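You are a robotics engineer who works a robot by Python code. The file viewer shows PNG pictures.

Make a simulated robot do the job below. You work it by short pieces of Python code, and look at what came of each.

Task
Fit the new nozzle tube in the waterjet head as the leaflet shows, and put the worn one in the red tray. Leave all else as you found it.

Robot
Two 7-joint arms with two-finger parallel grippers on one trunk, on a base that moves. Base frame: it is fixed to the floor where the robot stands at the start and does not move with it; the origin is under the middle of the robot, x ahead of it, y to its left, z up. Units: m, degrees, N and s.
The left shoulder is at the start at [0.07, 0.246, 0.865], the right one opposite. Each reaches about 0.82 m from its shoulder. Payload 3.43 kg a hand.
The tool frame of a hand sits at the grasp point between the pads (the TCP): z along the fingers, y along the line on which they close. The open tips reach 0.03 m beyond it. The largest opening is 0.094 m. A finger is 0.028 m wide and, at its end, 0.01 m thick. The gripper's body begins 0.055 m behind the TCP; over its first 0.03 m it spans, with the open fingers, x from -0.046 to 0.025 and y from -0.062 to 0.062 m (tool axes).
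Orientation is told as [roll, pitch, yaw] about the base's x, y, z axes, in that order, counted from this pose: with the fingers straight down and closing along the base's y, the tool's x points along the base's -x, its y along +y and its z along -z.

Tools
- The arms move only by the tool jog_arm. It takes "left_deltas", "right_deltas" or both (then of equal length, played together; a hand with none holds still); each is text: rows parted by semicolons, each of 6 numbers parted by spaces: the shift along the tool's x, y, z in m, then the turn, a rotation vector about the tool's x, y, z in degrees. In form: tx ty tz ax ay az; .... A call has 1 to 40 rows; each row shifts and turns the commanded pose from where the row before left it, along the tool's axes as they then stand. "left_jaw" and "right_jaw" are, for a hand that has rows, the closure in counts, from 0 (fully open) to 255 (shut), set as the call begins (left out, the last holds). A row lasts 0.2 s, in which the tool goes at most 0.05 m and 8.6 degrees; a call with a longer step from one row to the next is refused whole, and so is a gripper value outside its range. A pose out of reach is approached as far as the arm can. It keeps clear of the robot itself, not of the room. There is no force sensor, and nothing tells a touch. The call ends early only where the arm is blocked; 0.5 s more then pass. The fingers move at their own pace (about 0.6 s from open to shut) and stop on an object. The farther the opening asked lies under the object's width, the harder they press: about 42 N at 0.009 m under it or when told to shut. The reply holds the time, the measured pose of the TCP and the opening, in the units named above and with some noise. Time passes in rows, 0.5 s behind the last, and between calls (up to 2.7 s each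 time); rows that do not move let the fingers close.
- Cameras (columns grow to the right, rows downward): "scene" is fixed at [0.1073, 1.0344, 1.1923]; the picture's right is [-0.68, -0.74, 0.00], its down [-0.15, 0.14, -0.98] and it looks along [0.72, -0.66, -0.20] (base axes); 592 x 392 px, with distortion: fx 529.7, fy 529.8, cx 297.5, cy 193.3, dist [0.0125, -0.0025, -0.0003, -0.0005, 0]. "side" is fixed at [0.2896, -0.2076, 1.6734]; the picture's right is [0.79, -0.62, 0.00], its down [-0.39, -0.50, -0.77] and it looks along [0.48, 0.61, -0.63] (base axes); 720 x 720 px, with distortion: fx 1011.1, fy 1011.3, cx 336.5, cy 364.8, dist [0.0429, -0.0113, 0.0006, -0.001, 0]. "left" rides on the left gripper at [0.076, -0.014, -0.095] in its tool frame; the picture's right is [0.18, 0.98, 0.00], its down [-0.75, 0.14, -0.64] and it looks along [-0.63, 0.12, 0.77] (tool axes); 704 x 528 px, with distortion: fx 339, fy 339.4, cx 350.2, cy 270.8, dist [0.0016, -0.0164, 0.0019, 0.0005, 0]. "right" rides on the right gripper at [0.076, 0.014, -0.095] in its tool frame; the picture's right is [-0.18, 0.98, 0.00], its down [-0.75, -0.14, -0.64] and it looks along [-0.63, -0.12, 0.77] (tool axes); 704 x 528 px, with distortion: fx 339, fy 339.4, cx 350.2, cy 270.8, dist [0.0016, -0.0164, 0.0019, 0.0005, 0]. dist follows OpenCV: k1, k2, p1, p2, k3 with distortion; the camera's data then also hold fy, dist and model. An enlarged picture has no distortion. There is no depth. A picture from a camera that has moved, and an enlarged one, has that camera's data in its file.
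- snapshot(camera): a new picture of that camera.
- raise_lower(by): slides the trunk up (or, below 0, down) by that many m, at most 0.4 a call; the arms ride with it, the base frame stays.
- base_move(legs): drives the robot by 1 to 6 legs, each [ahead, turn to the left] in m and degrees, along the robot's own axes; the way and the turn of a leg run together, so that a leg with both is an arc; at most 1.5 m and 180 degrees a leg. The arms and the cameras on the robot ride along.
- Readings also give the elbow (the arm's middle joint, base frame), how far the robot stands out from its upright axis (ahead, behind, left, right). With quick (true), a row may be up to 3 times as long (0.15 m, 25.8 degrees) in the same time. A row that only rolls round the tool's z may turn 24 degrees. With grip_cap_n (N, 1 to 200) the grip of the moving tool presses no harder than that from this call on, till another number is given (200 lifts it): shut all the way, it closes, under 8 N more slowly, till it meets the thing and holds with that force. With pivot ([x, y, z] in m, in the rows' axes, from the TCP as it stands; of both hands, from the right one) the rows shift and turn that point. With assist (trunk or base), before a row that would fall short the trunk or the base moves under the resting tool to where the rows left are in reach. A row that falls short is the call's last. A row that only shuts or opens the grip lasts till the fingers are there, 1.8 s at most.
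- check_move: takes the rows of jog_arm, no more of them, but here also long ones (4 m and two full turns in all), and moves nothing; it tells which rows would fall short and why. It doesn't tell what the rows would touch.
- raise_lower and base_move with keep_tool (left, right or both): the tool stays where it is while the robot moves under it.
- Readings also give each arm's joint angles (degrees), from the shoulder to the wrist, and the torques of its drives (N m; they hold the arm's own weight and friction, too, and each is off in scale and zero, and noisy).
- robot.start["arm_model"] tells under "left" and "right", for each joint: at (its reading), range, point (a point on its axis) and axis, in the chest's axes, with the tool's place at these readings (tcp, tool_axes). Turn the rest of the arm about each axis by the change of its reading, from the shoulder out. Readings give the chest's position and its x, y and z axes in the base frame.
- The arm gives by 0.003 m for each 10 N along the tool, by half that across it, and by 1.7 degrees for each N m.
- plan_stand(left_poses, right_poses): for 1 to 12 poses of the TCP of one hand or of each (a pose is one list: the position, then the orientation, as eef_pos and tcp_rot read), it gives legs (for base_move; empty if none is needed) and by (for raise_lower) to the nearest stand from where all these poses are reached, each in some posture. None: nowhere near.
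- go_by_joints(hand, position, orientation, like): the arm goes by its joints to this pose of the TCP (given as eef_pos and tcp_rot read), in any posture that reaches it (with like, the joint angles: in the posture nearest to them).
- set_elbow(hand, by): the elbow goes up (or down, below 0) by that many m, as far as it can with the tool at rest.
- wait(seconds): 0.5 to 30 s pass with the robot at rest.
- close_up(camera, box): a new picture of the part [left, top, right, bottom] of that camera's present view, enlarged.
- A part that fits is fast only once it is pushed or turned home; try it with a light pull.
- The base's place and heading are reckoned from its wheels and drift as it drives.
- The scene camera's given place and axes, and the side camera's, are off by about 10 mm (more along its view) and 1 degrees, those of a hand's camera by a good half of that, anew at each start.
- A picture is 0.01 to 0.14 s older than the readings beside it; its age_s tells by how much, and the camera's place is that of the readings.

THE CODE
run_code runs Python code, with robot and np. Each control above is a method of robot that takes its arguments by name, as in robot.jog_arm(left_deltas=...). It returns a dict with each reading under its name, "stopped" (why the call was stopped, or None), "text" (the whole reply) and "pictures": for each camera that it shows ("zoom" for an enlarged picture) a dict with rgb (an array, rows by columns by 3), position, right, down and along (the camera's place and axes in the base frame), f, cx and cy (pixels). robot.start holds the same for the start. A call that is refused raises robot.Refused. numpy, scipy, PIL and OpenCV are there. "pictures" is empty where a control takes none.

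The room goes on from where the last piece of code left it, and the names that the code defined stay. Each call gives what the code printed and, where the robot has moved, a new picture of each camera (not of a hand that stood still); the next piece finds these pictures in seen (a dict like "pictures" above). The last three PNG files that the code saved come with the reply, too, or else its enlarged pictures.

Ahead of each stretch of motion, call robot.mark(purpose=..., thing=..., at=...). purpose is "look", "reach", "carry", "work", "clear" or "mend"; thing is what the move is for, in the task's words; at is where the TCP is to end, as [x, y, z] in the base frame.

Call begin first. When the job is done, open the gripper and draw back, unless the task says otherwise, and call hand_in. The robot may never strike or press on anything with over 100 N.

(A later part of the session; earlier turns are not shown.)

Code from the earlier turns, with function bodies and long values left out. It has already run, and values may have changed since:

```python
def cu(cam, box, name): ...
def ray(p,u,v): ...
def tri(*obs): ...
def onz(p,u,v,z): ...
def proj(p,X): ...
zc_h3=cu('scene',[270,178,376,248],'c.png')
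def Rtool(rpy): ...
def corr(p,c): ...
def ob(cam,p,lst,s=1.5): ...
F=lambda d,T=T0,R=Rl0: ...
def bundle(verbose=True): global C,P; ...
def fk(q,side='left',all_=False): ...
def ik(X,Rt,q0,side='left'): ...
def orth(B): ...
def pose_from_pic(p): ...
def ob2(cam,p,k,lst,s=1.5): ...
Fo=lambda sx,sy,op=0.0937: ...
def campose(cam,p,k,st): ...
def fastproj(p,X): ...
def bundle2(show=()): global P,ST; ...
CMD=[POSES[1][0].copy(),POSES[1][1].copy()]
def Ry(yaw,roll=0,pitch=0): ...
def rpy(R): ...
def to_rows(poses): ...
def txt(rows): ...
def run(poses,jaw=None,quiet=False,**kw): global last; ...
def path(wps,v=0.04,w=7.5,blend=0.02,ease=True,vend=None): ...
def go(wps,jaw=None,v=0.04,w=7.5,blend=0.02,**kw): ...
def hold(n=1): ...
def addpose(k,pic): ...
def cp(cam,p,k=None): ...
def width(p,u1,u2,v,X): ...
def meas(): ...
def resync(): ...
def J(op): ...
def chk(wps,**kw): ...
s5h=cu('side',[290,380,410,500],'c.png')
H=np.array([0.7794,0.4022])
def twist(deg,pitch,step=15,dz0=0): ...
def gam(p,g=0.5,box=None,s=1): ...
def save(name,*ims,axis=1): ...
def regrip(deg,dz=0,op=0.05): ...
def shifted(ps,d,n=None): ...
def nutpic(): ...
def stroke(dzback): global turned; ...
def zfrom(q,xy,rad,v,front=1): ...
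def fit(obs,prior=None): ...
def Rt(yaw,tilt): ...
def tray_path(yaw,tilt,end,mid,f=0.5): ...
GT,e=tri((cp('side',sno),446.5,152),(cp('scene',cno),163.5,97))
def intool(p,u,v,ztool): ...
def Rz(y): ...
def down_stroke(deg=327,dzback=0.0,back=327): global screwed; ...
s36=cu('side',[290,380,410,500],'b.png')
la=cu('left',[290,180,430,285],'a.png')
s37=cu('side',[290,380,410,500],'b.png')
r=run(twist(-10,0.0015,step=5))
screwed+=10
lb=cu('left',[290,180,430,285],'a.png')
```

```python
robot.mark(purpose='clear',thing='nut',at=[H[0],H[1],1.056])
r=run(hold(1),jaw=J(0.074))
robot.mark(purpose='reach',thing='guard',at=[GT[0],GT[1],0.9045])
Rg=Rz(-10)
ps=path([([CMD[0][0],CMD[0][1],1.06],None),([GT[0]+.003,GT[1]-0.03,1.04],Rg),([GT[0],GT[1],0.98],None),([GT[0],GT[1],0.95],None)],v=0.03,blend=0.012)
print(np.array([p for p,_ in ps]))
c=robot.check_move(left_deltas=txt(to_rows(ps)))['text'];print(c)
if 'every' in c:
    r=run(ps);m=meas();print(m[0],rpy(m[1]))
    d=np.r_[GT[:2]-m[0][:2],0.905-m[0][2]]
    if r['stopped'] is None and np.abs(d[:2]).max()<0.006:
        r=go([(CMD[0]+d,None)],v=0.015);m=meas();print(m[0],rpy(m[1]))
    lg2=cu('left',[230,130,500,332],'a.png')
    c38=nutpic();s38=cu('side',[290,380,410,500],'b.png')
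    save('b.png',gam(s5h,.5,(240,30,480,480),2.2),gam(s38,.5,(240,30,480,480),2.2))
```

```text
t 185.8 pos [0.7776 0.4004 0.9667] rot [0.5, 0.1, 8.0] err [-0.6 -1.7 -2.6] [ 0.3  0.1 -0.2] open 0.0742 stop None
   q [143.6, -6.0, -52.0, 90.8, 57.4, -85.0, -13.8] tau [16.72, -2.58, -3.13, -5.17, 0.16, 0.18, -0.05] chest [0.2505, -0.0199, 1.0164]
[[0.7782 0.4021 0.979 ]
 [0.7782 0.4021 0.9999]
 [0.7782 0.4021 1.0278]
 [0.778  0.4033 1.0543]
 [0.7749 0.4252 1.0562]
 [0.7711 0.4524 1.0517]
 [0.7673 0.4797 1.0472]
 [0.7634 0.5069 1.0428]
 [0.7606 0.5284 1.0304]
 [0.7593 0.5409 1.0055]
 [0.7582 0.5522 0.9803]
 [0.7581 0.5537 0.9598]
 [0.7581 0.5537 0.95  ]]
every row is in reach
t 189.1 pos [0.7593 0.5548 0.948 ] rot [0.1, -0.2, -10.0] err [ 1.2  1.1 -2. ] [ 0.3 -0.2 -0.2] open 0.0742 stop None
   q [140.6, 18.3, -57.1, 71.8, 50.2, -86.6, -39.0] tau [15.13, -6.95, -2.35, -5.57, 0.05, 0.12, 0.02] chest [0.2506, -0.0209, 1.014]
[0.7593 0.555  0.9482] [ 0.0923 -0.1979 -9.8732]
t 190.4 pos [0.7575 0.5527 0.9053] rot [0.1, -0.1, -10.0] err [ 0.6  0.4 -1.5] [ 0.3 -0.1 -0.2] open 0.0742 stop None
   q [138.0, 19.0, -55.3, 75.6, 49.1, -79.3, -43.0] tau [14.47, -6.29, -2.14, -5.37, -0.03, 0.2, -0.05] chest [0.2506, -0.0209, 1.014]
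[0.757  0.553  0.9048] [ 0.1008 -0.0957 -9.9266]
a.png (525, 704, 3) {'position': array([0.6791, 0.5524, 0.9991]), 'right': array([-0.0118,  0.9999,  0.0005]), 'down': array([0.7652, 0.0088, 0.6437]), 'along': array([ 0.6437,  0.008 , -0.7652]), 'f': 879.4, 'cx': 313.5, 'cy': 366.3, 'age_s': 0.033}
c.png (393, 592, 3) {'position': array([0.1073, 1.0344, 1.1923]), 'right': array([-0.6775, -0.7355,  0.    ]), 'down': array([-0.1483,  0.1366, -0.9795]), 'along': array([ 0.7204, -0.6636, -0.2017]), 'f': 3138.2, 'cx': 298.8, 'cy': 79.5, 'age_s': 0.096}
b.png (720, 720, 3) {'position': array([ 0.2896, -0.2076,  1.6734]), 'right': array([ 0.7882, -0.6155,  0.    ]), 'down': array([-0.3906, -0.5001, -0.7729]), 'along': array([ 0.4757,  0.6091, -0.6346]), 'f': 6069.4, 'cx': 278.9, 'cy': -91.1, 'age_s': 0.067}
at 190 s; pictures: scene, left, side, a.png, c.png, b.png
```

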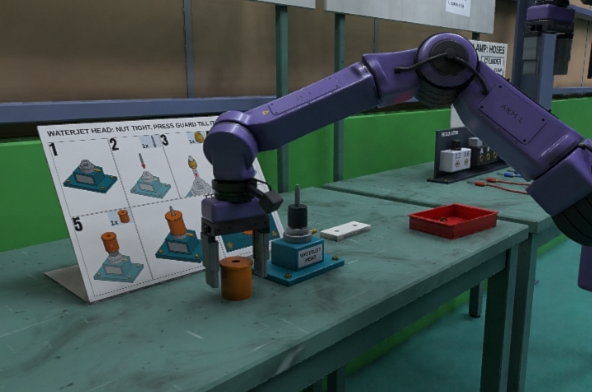

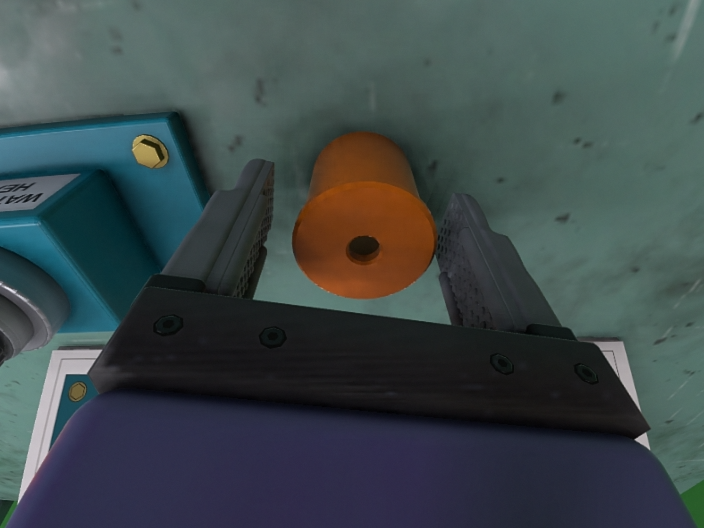

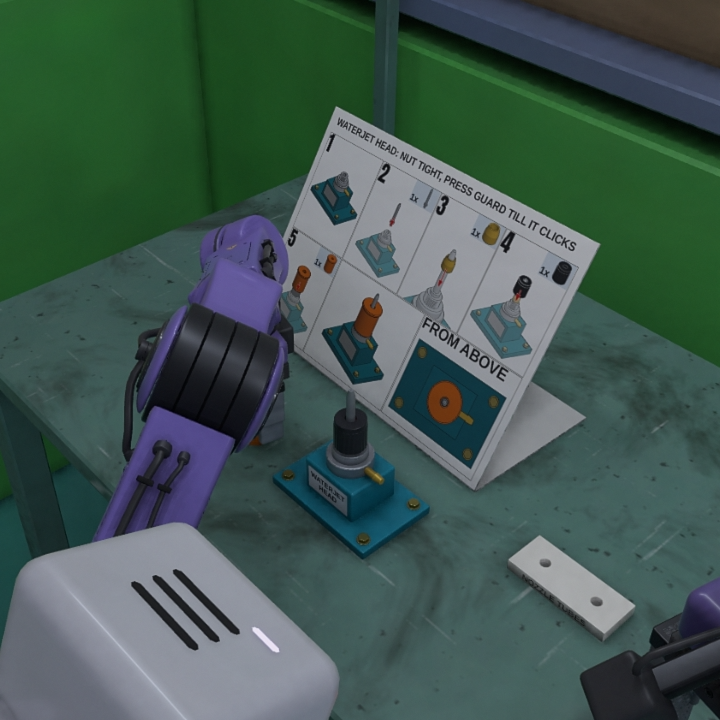

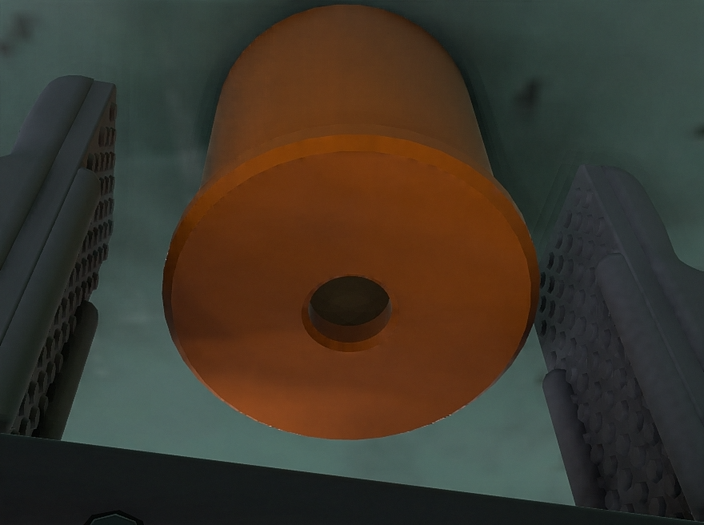

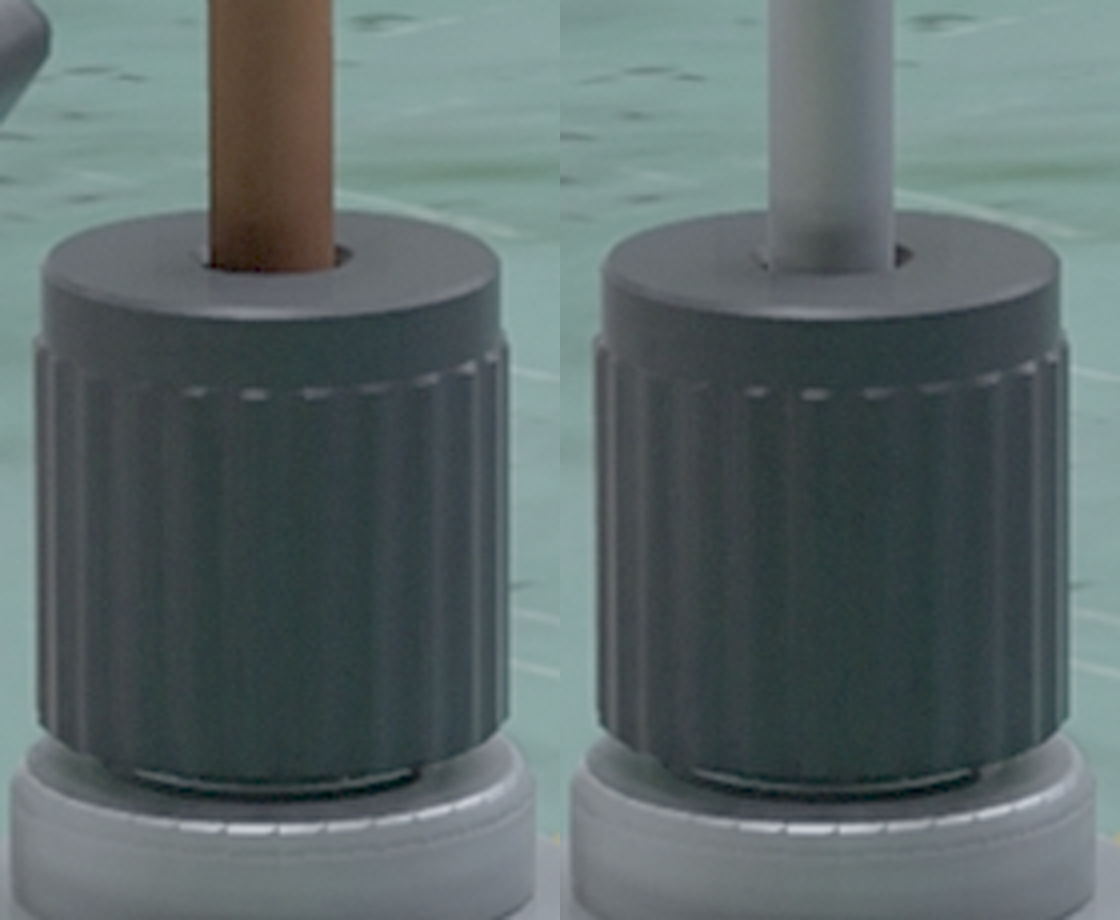

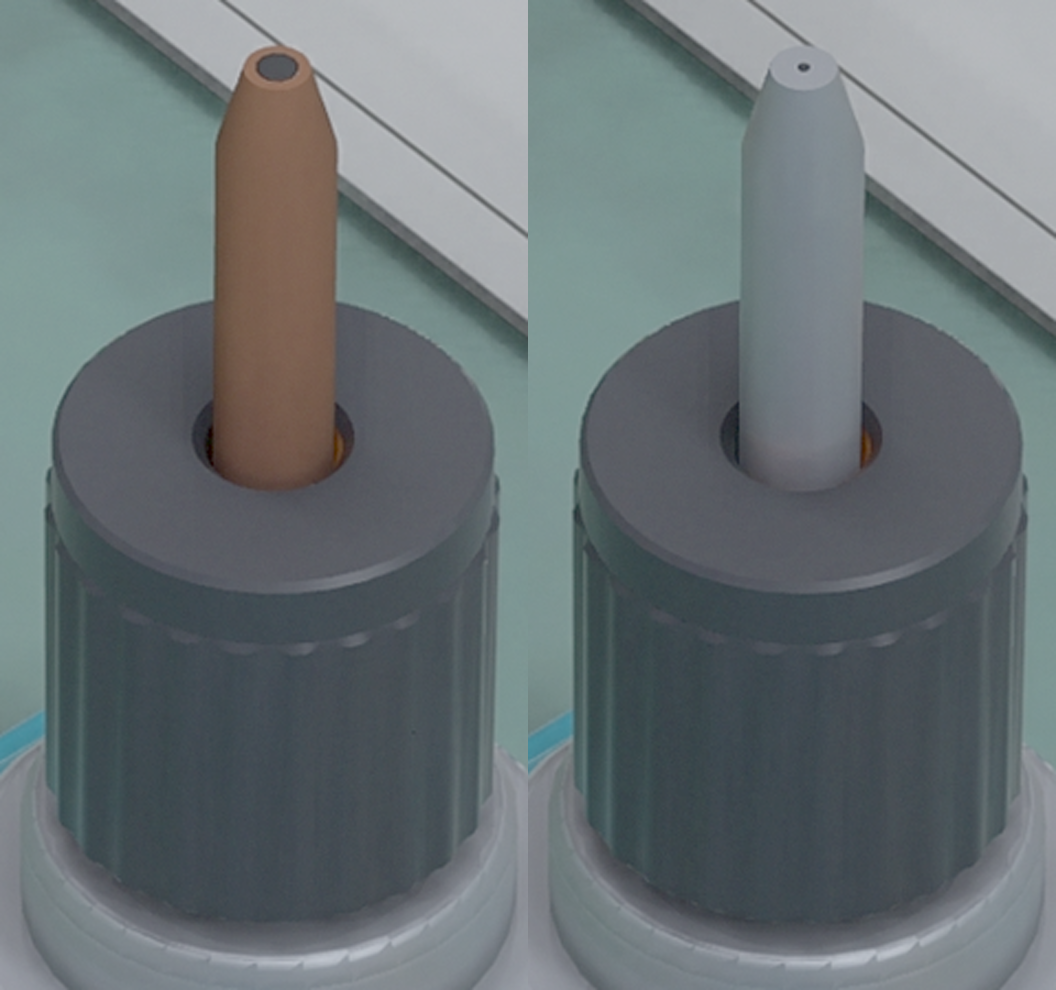

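```python
o=intool(lg2,349.5,312,0.905-0.9068);print(o)
d=CMD[1]@np.array([o[0],o[1],0]);print(d)
r=run([(CMD[0]+d,CMD[1])]*3,jaw=255)
GG=meas();print(GG[0])
lg3=cu('left',[230,130,500,332],'a.png')
robot.mark(purpose='carry',thing='guard',at=[H[0],H[1],0.975])
ps=path([([CMD[0][0],CMD[0][1],0.98],None),([GT[0]+.004,GT[1]-0.035,1.08],None),([H[0]-.0003,H[1],1.085],None),([H[0]-.0003,H[1],1.067],None)],v=0.03,blend=0.015)
print(np.array([p for p,_ in ps]))
c=robot.check_move(left_deltas=txt(to_rows(ps)))['text'];print(c)
if 'every' in c:
    r=run(ps);m=meas();print(m[0],rpy(m[1]))
    l39=cu('left',[230,10,500,212],'a.png')
    s39=cu('side',[285,320,425,460],'b.png')
    c39=cu('scene',[237,135,357,215],'c.png')
```

```text
[ 0.0002  0.0012 -0.0018]
[-0.      0.0012 -0.    ]
t 191.4 pos [0.757  0.5532 0.9054] rot [0.1, -0.2, -10.0] err [ 0.1 -0.4 -1.4] [ 0.3 -0.2 -0.2] open 0.0521 stop None
   q [138.1, 19.1, -55.3, 75.6, 49.1, -79.2, -43.1] tau [14.31, -6.35, -2.45, -5.58, -0.01, 0.12, 0.06] chest [0.2505, -0.021, 1.014]
[0.7571 0.5533 0.9053]
a.png (525, 704, 3) {'position': array([0.6796, 0.5526, 1.    ]), 'right': array([-0.0109,  0.9999,  0.0001]), 'down': array([0.7642, 0.0082, 0.6448]), 'along': array([ 0.6448,  0.0071, -0.7643]), 'f': 879.4, 'cx': 313.5, 'cy': 366.3, 'age_s': 0.038}
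[[0.7569 0.5536 0.9166]
 [0.7569 0.5536 0.9377]
 [0.7569 0.5536 0.9659]
 [0.7576 0.5489 0.9932]
 [0.7589 0.5397 1.0197]
 [0.7603 0.5304 1.0463]
 [0.7618 0.5206 1.072 ]
 [0.765  0.4984 1.0809]
 [0.7691 0.4706 1.0821]
 [0.7732 0.4428 1.0833]
 [0.7772 0.415  1.0845]
 [0.7791 0.4022 1.0768]
 [0.7791 0.4022 1.067 ]]
every row is in reach
t 194.6 pos [0.7823 0.4026 1.0654] rot [0.1, -0.2, -10.0] err [ 3.2  0.4 -1.6] [ 0.3 -0.2 -0.2] open 0.0521 stop None
   q [150.6, -3.0, -51.7, 78.6, 56.3, -102.1, -18.6] tau [14.95, -4.02, -2.38, -6.18, 0.05, 0.15, -0.01] chest [0.2505, -0.0209, 1.0144]
[0.7816 0.4025 1.0655] [ 0.1036 -0.1979 -9.9299]
a.png (525, 704, 3) {'position': array([0.7032, 0.4016, 1.1603]), 'right': array([-0.0117,  0.9999,  0.0002]), 'down': array([0.764 , 0.0088, 0.6451]), 'along': array([ 0.6451,  0.0078, -0.7641]), 'f': 866.5, 'cx': 313.8, 'cy': 675.0, 'age_s': 0.035}
b.png (720, 720, 3) {'position': array([ 0.2896, -0.2076,  1.6734]), 'right': array([ 0.7882, -0.6155,  0.    ]), 'down': array([-0.3906, -0.5001, -0.7729]), 'along': array([ 0.4757,  0.6091, -0.6346]), 'f': 5199.2, 'cx': 264.8, 'cy': 230.3, 'age_s': 0.102}
c.png (393, 592, 3) {'position': array([0.1073, 1.0344, 1.1923]), 'right': array([-0.6775, -0.7355,  0.    ]), 'down': array([-0.1483,  0.1366, -0.9795]), 'along': array([ 0.7204, -0.6636, -0.2017]), 'f': 2600.4, 'cx': 298.3, 'cy': 285.9, 'age_s': 0.064}
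at 195 s; pictures: scene, left, side, a.png, b.png, c.png
```

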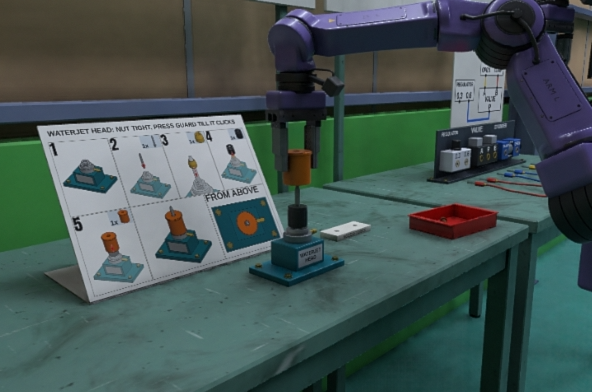

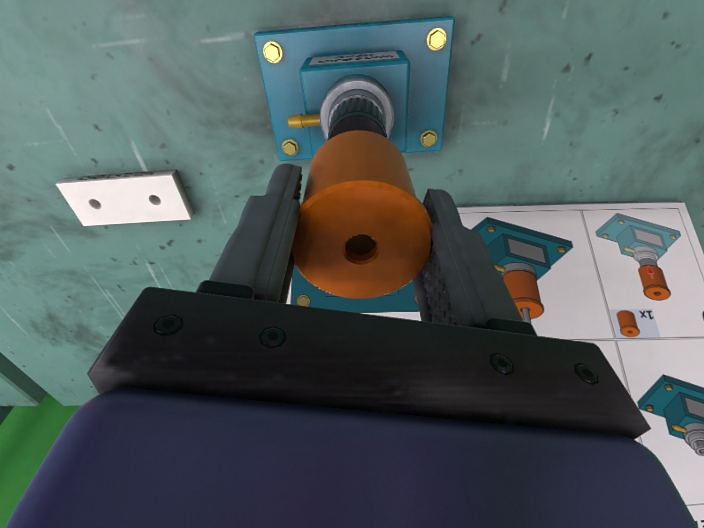

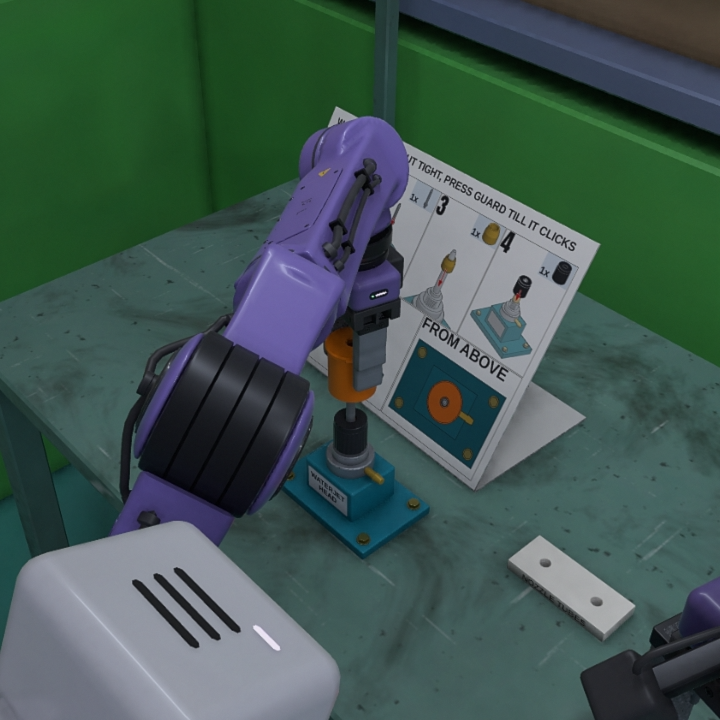

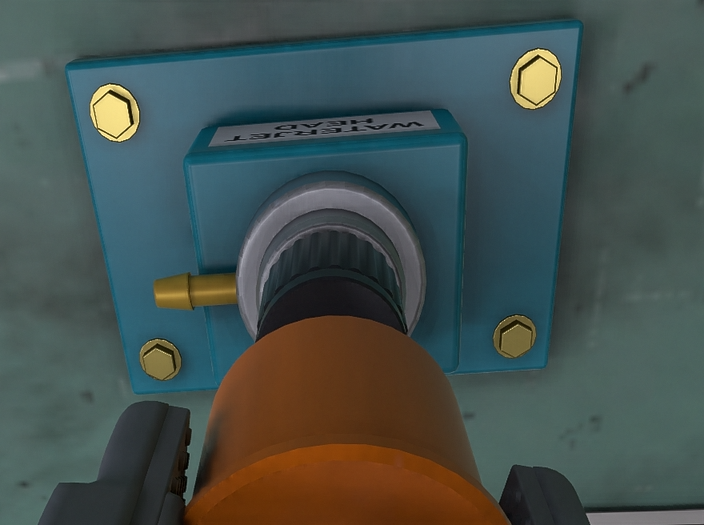

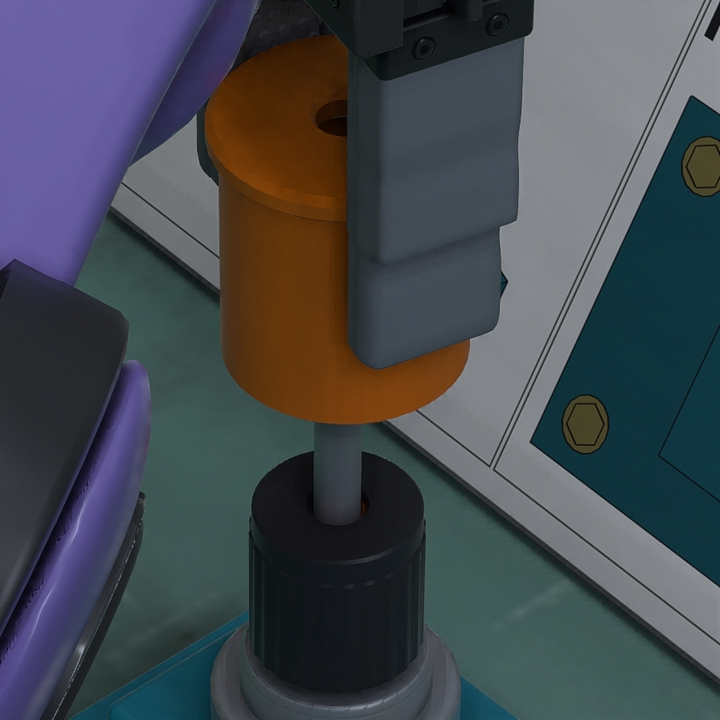

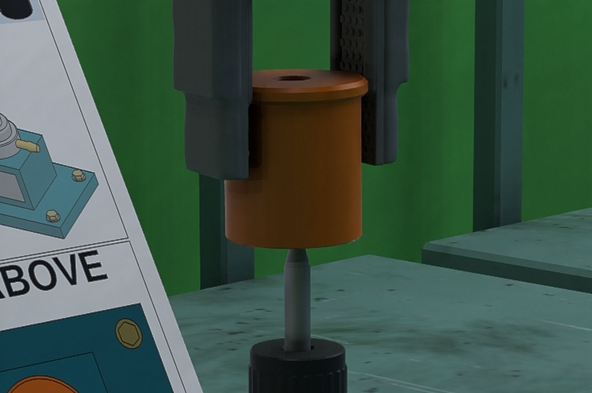

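```python
p0=CMD[0]+[-0.002,-0.0003,0]
r=run([(p0-[0,0,z],CMD[1]) for z in (0.003,0.011,0.022,0.033,0.042,0.048,0.051)])
m=meas();print(m[0],rpy(m[1]))
l40=cu('left',[230,130,500,332],'a.png')
s40=cu('side',[285,350,425,490],'b.png')
c40=cu('scene',[237,165,357,245],'c.png')
```

```text
t 196.3 pos [0.7779 0.4014 1.0145] rot [0.1, -0.1, -10.0] err [ 0.8 -0.5 -1.5] [ 0.3 -0.1 -0.2] open 0.0521 stop None
   q [148.8, -4.2, -50.7, 86.1, 54.3, -92.0, -25.2] tau [15.68, -3.89, -2.71, -5.54, 0.0, 0.22, -0.06] chest [0.2507, -0.021, 1.0144]
[0.778  0.4013 1.0148] [ 0.0944 -0.0772 -9.9846]
a.png (525, 704, 3) {'position': array([0.7008, 0.4004, 1.1101]), 'right': array([-0.0098,  1.    ,  0.0004]), 'down': array([0.7656, 0.0073, 0.6432]), 'along': array([ 0.6432,  0.0066, -0.7657]), 'f': 879.4, 'cx': 313.5, 'cy': 366.3, 'age_s': 0.026}
b.png (720, 720, 3) {'position': array([ 0.2896, -0.2076,  1.6734]), 'right': array([ 0.7882, -0.6155,  0.    ]), 'down': array([-0.3906, -0.5001, -0.7729]), 'along': array([ 0.4757,  0.6091, -0.6346]), 'f': 5199.2, 'cx': 264.8, 'cy': 76.3, 'age_s': 0.059}
c.png (393, 592, 3) {'position': array([0.1073, 1.0344, 1.1923]), 'right': array([-0.6775, -0.7355,  0.    ]), 'down': array([-0.1483,  0.1366, -0.9795]), 'along': array([ 0.7204, -0.6636, -0.2017]), 'f': 2600.4, 'cx': 298.3, 'cy': 138.7, 'age_s': 0.088}
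at 196 s; pictures: scene, left, side, a.png, b.png, c.png
```

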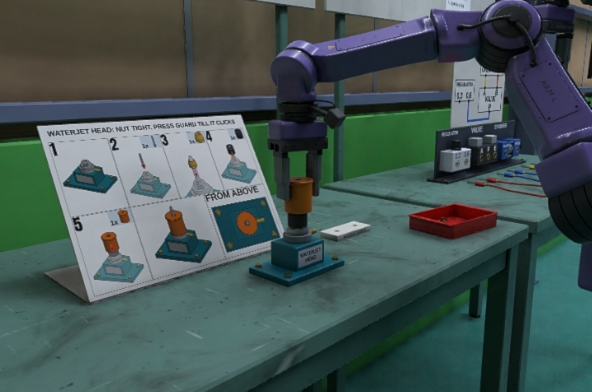

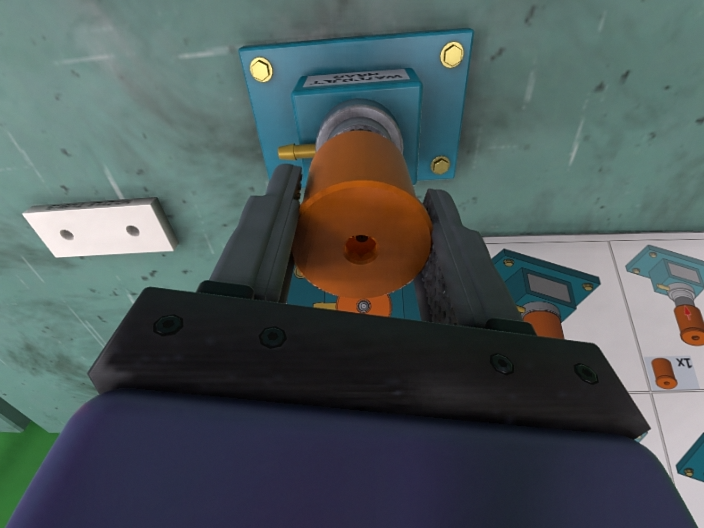

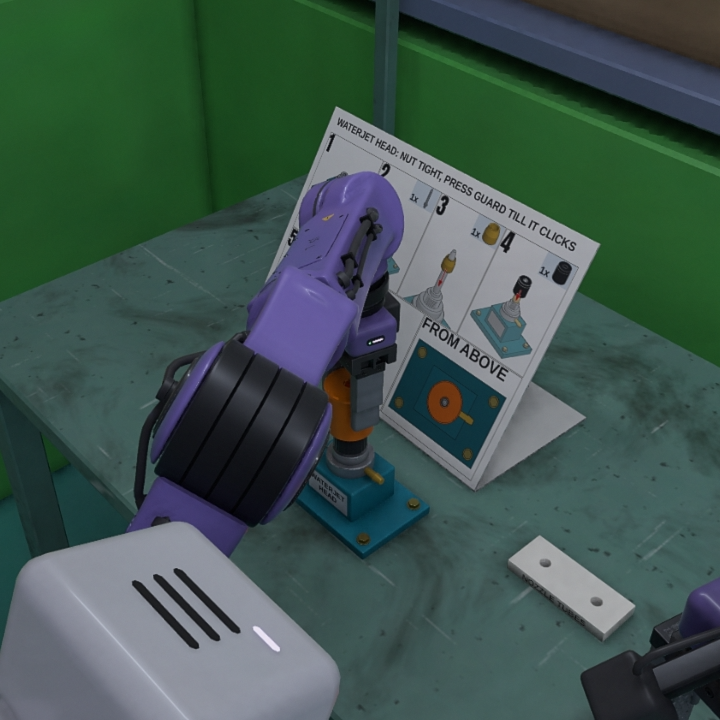

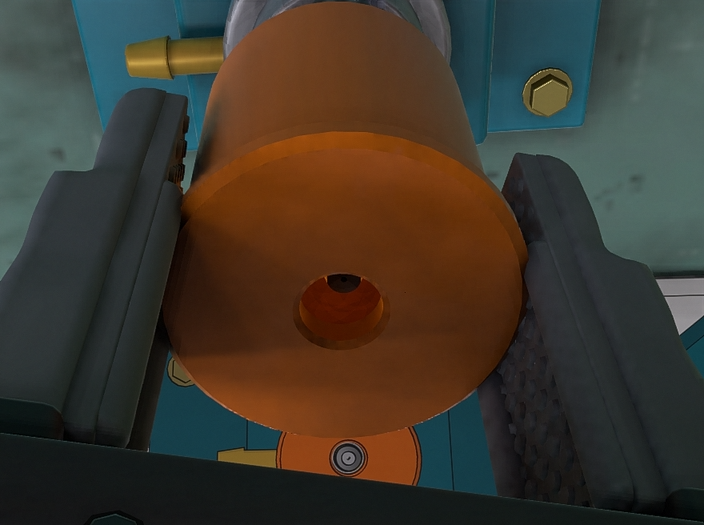

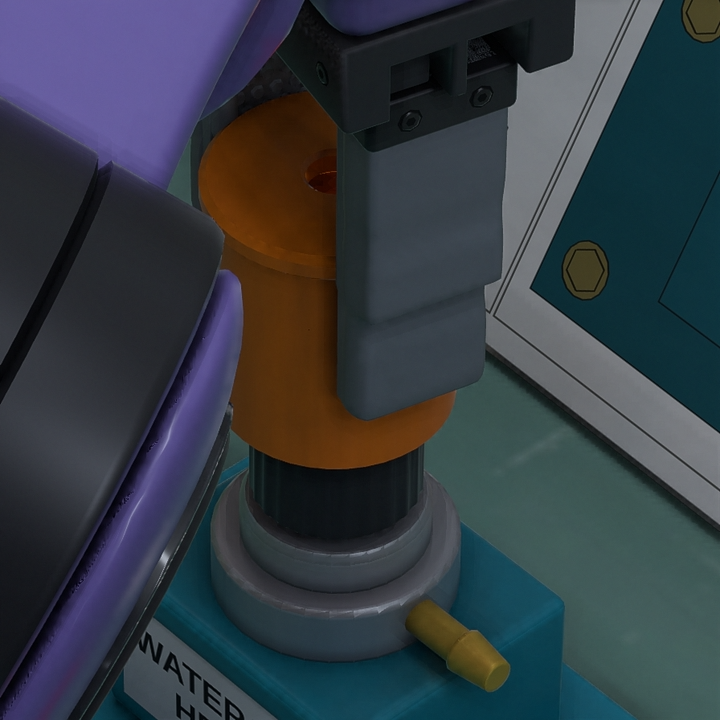

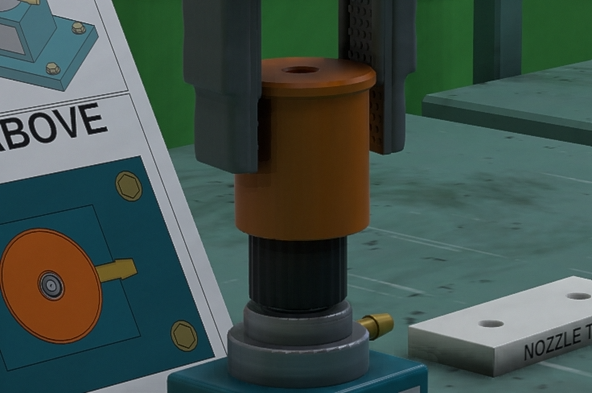

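```python
p0=CMD[0]+[0.0012,0.0009,0]
r=run([(p0-[0,0,z],CMD[1]) for z in (0.001,0.004,0.009,0.015,0.021,0.026,0.030,0.034,0.037,0.0395)])
m=meas();print(m[0],rpy(m[1]))
l41=cu('left',[230,130,500,332],'a.png')
c41=cu('scene',[270,178,376,248],'c.png')
save('c.png',gam(zc_h3,.6,(40,20,280,390),2.4),gam(c41,.6,(40,20,280,390),2.4))
```

```text
t 198.6 pos [0.7788 0.4032 0.9759] rot [0.1, -0.2, -10.0] err [ 0.5  0.4 -0.6] [ 0.3 -0.2 -0.2] open 0.0521 stop None
   q [145.9, -4.3, -50.4, 89.7, 54.6, -85.5, -29.7] tau [15.02, -3.26, -3.06, -5.24, -0.17, 0.16, -0.02] chest [0.2506, -0.021, 1.0139]
[0.7787 0.4029 0.9757] [ 0.1199 -0.2043 -9.9482]
a.png (525, 704, 3) {'position': array([0.701 , 0.4018, 1.0702]), 'right': array([-0.0111,  0.9999,  0.0008]), 'down': array([0.7638, 0.008 , 0.6454]), 'along': array([ 0.6453,  0.0077, -0.7639]), 'f': 879.4, 'cx': 313.5, 'cy': 366.3, 'age_s': 0.019}
c.png (393, 592, 3) {'position': array([0.1073, 1.0344, 1.1923]), 'right': array([-0.6775, -0.7355,  0.    ]), 'down': array([-0.1483,  0.1366, -0.9795]), 'along': array([ 0.7204, -0.6636, -0.2017]), 'f': 2958.2, 'cx': 153.6, 'cy': 86.0, 'age_s': 0.081}
at 199 s; pictures: scene, left, side, a.png, c.png
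```

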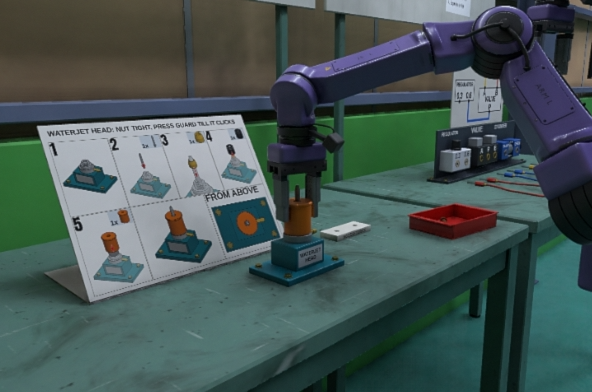

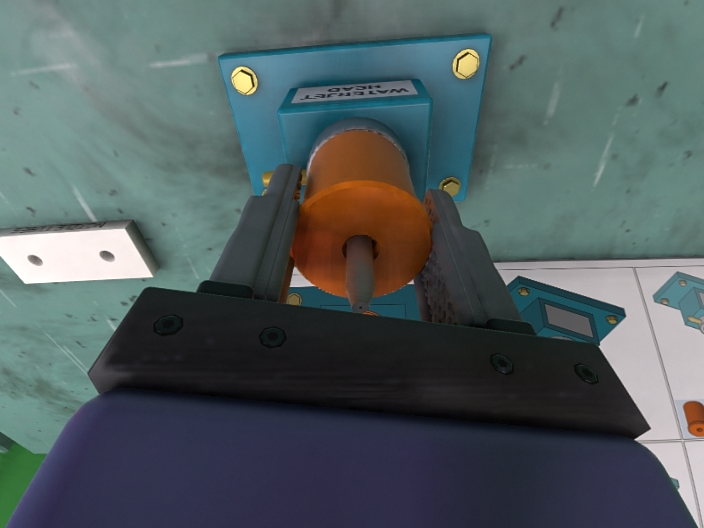

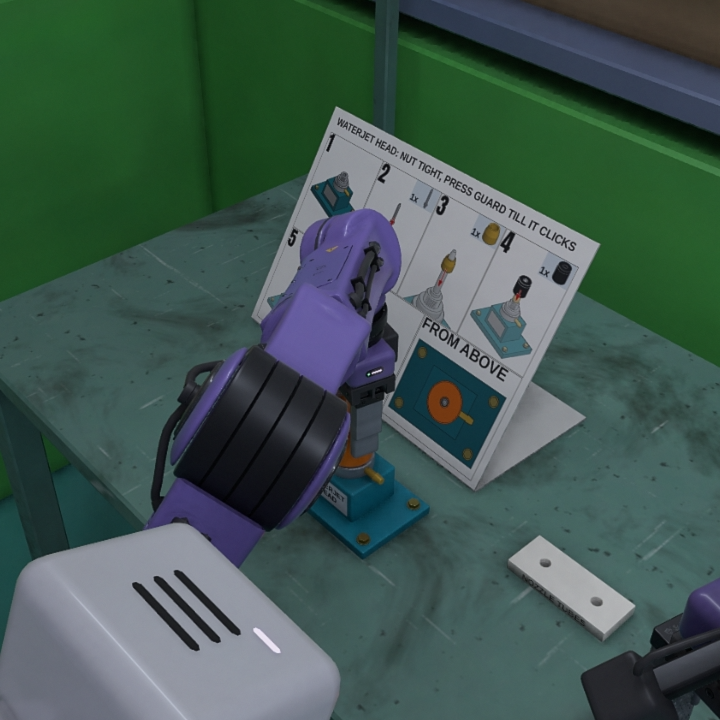

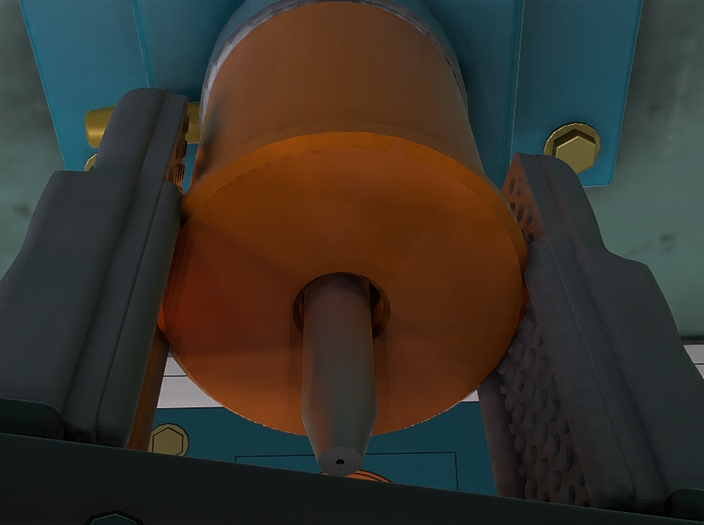

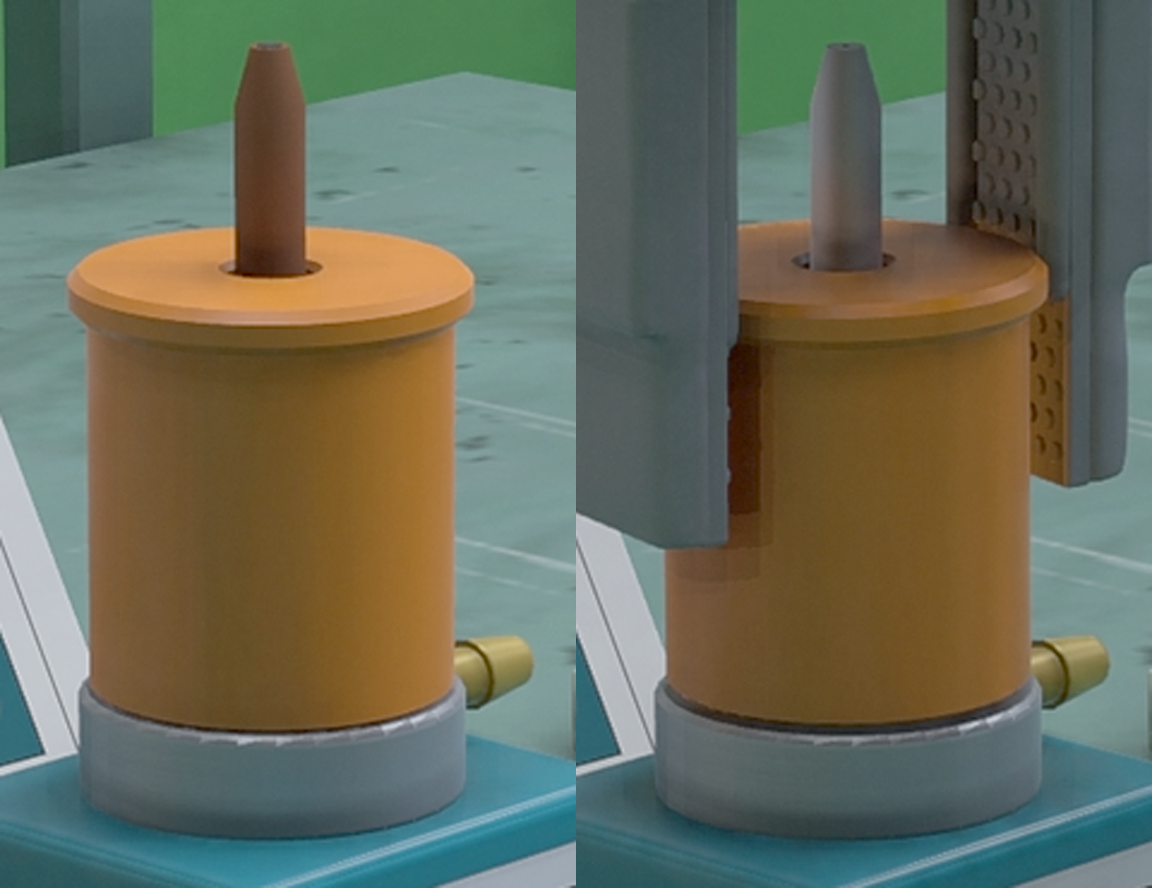

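```python
robot.mark(purpose='work',thing='guard',at=[H[0],H[1],0.9745])
pg=CMD[0].copy()+[0,-0.0003,0]
r=run([(pg-[0,0,z],CMD[1]) for z in (0.002,0.0045,0.007,0.009)])
m=meas();print(m[0],rpy(m[1]))
l42=cu('left',[230,130,500,332],'a.png')
c42=cu('scene',[270,178,376,248],'c.png')
save('c.png',gam(zc_h3,.6,(40,20,280,390),2.4),gam(c42,.6,(40,20,280,390),2.4))
```

```text
t 199.6 pos [0.7807 0.4017 0.9746] rot [0.5, -0.3, -10.0] err [ 2.4 -0.8  7.1] [ 0.7 -0.3 -0.2] open 0.0521 stop None
   q [145.6, -4.3, -50.2, 89.7, 54.4, -84.8, -29.9] tau [6.78, 0.05, 0.0, -0.18, -0.04, -0.55, 0.07] chest [0.2491, -0.0217, 1.0133]
[0.7795 0.4019 0.9749] [ 0.5547 -0.2438 -9.9724]
a.png (525, 704, 3) {'position': array([0.7006, 0.4005, 1.0698]), 'right': array([-0.0103,  0.9999,  0.0089]), 'down': array([0.7631, 0.0021, 0.6462]), 'along': array([ 0.6461,  0.0134, -0.7631]), 'f': 879.4, 'cx': 313.5, 'cy': 366.3, 'age_s': 0.023}
c.png (393, 592, 3) {'position': array([0.1073, 1.0344, 1.1923]), 'right': array([-0.6775, -0.7355,  0.    ]), 'down': array([-0.1483,  0.1366, -0.9795]), 'along': array([ 0.7204, -0.6636, -0.2017]), 'f': 2958.2, 'cx': 153.6, 'cy': 86.0, 'age_s': 0.085}
at 200 s; pictures: scene, side, a.png, c.png
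```

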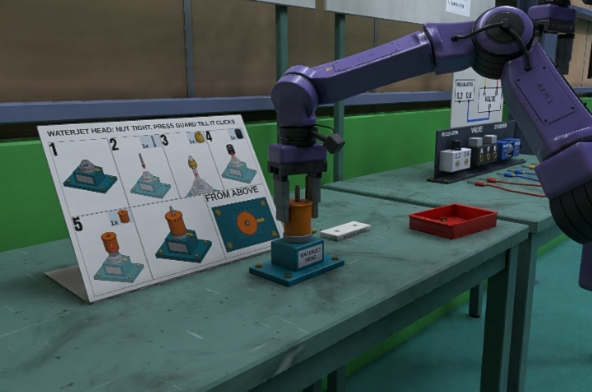

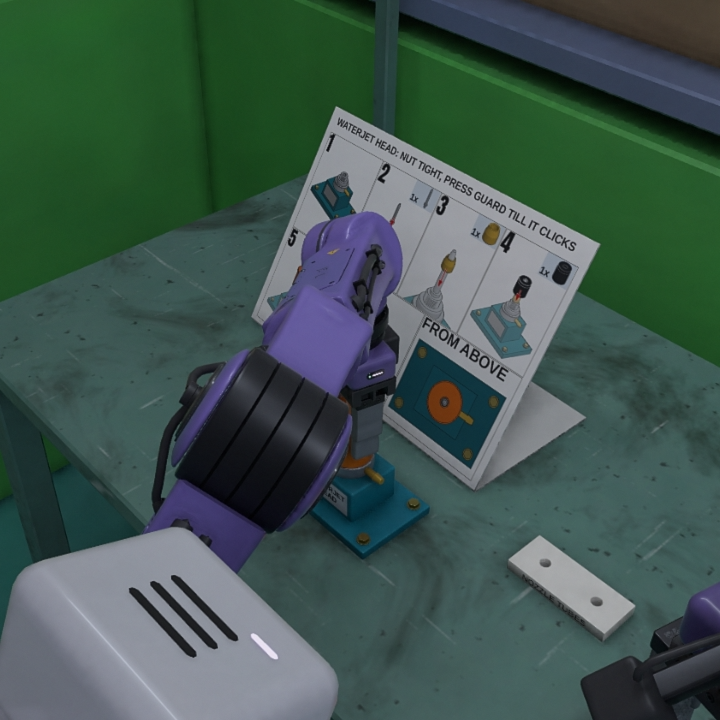

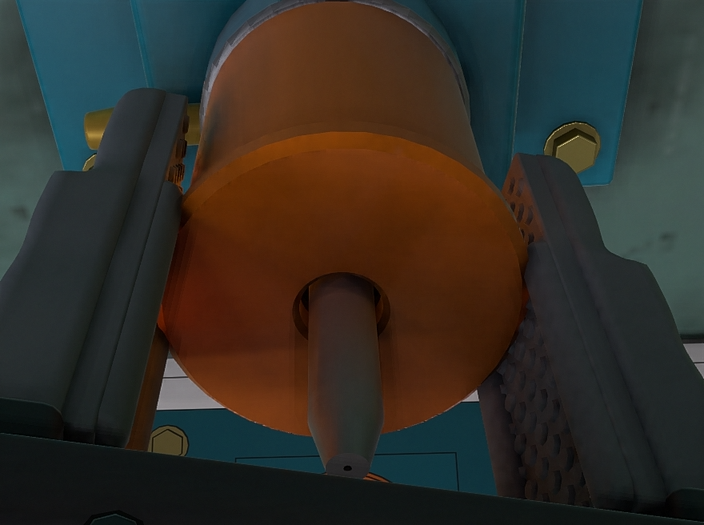

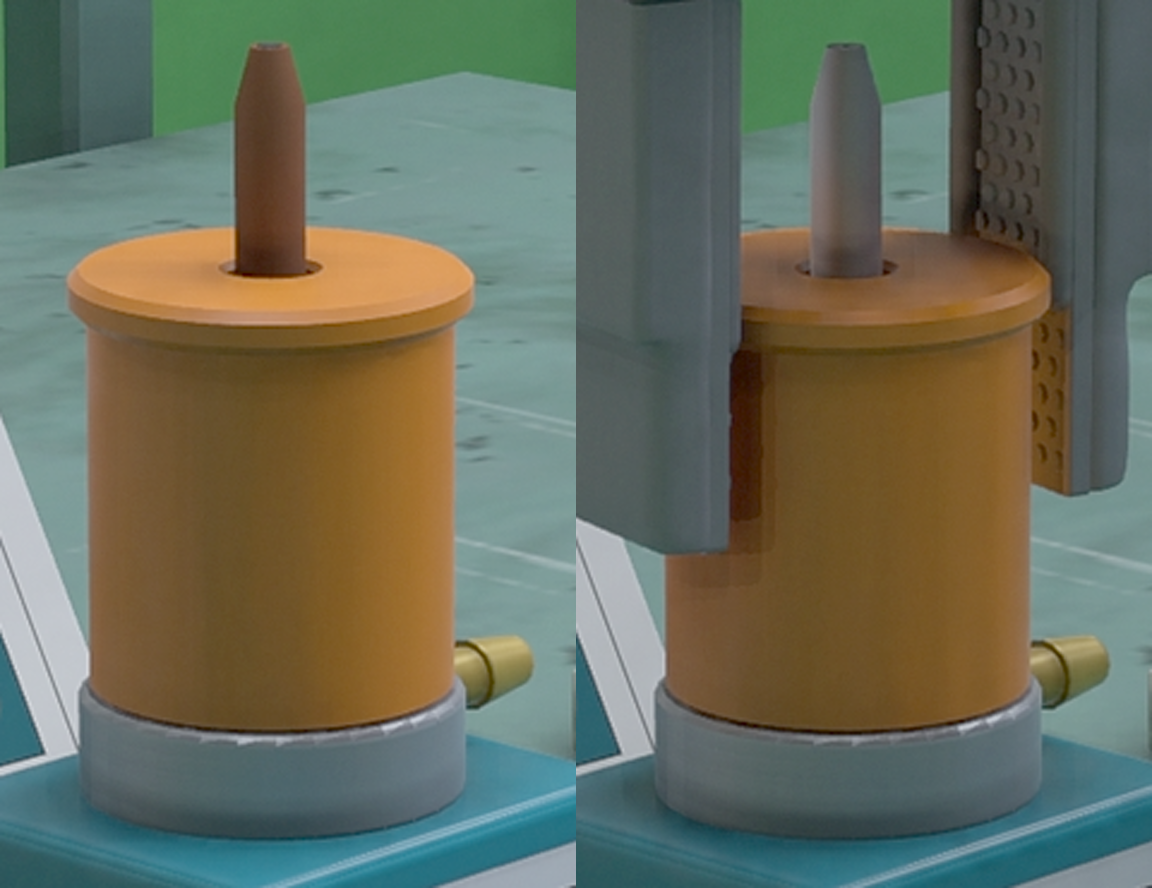

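```python
r=run([(pg+[0,0,z],CMD[1]) for z in (-0.005,-0.002,0.0,0.0016)])
m=meas();print(m[0],rpy(m[1]))
l43=cu('left',[230,130,500,332],'a.png')
c43=cu('scene',[270,178,376,248],'c.png')
save('c.png',gam(zc_h3,.6,(40,20,280,390),2.4),gam(c43,.6,(40,20,280,390),2.4))
```

```text
t 200.5 pos [0.7808 0.4018 0.9747] rot [0.4, -0.2, -10.0] err [ 2.5 -0.7 -3.4] [ 0.6 -0.2 -0.2] open 0.0521 stop None
   q [146.1, -4.6, -50.1, 90.1, 54.1, -84.9, -29.7] tau [17.79, -4.12, -3.25, -5.67, 0.02, -0.14, 0.01] chest [0.2514, -0.0197, 1.0121]
[0.7796 0.402  0.975 ] [ 0.4712 -0.1689 -9.9696]
a.png (525, 704, 3) {'position': array([0.7008, 0.4006, 1.0699]), 'right': array([-0.0104,  0.9999,  0.0079]), 'down': array([0.7638, 0.0028, 0.6454]), 'along': array([ 0.6453,  0.0127, -0.7638]), 'f': 879.4, 'cx': 313.5, 'cy': 366.3, 'age_s': 0.027}
c.png (393, 592, 3) {'position': array([0.1073, 1.0344, 1.1923]), 'right': array([-0.6775, -0.7355,  0.    ]), 'down': array([-0.1483,  0.1366, -0.9795]), 'along': array([ 0.7204, -0.6636, -0.2017]), 'f': 2958.2, 'cx': 153.6, 'cy': 86.0, 'age_s': 0.122}
at 200 s; pictures: scene, side, a.png, c.png
```

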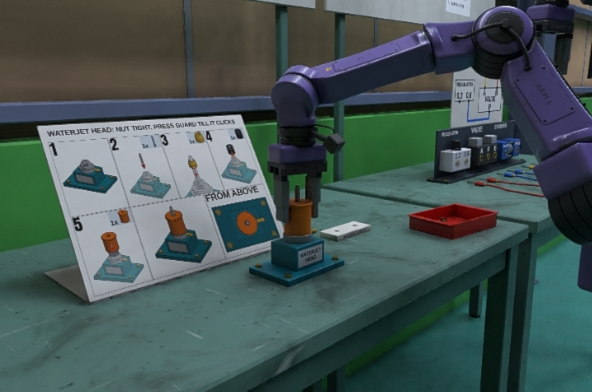

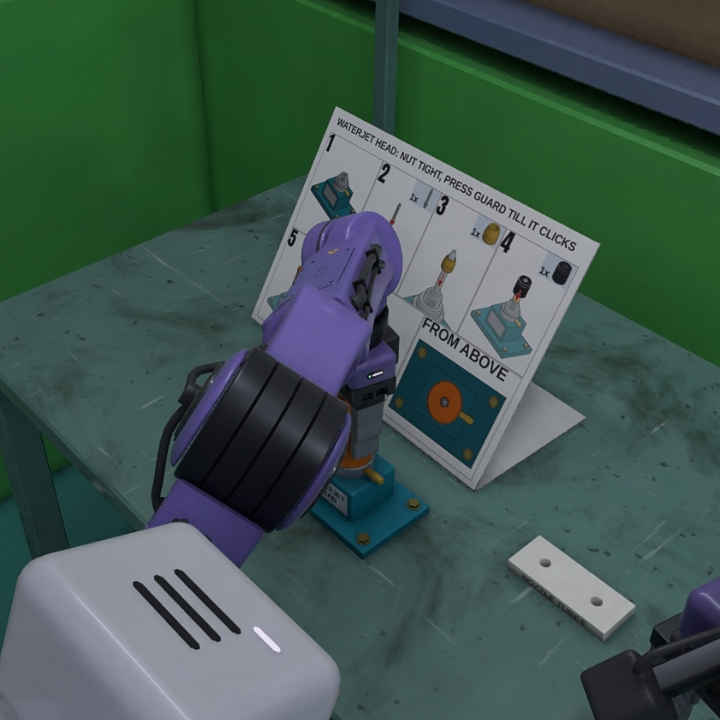

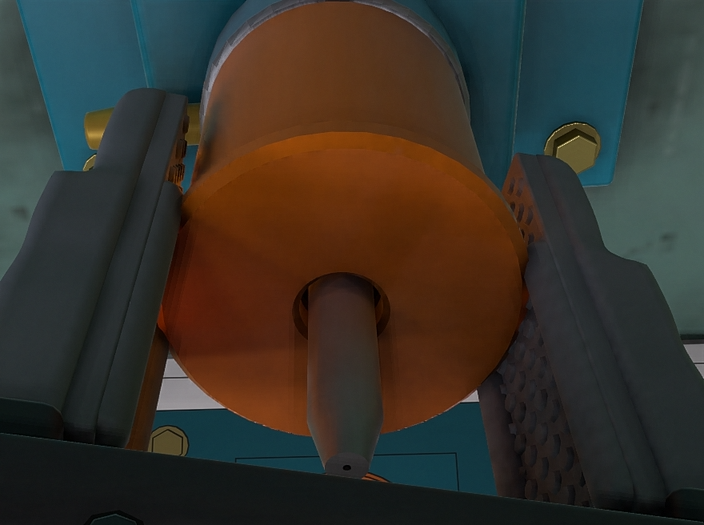

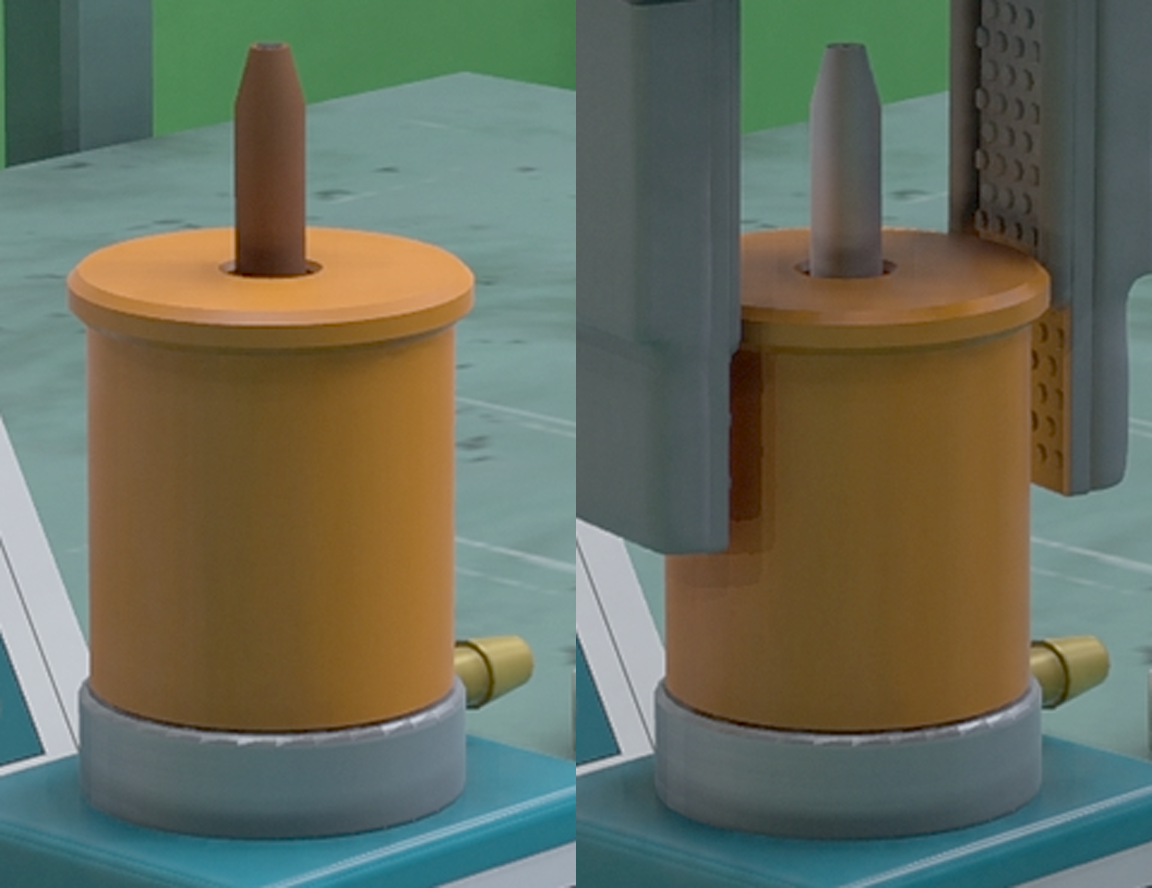

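```python
r=run([(pg+[0,0,0.0034],CMD[1])])
m=meas();print(m[0],rpy(m[1]))
c44=cu('scene',[270,178,376,248],'c.png')
save('c.png',gam(zc_h3,.6,(40,20,280,390),2.4),gam(c44,.6,(40,20,280,390),2.4))
```

```text
t 200.7 pos [0.7808 0.4018 0.9747] rot [0.4, -0.2, -10.0] err [ 2.5 -0.7 -5.2] [ 0.6 -0.2 -0.2] open 0.0521 stop None
   q [146.1, -4.6, -50.1, 90.1, 54.1, -84.9, -29.7] tau [18.98, -4.14, -3.44, -6.28, 0.06, -0.18, 0.02] chest [0.2514, -0.0196, 1.0123]
[0.7796 0.402  0.975 ] [ 0.4671 -0.1655 -9.9694]
c.png (393, 592, 3) {'position': array([0.1073, 1.0344, 1.1923]), 'right': array([-0.6775, -0.7355,  0.    ]), 'down': array([-0.1483,  0.1366, -0.9795]), 'along': array([ 0.7204, -0.6636, -0.2017]), 'f': 2958.2, 'cx': 153.6, 'cy': 86.0, 'age_s': 0.107}
at 201 s; pictures: scene, side, c.png
```

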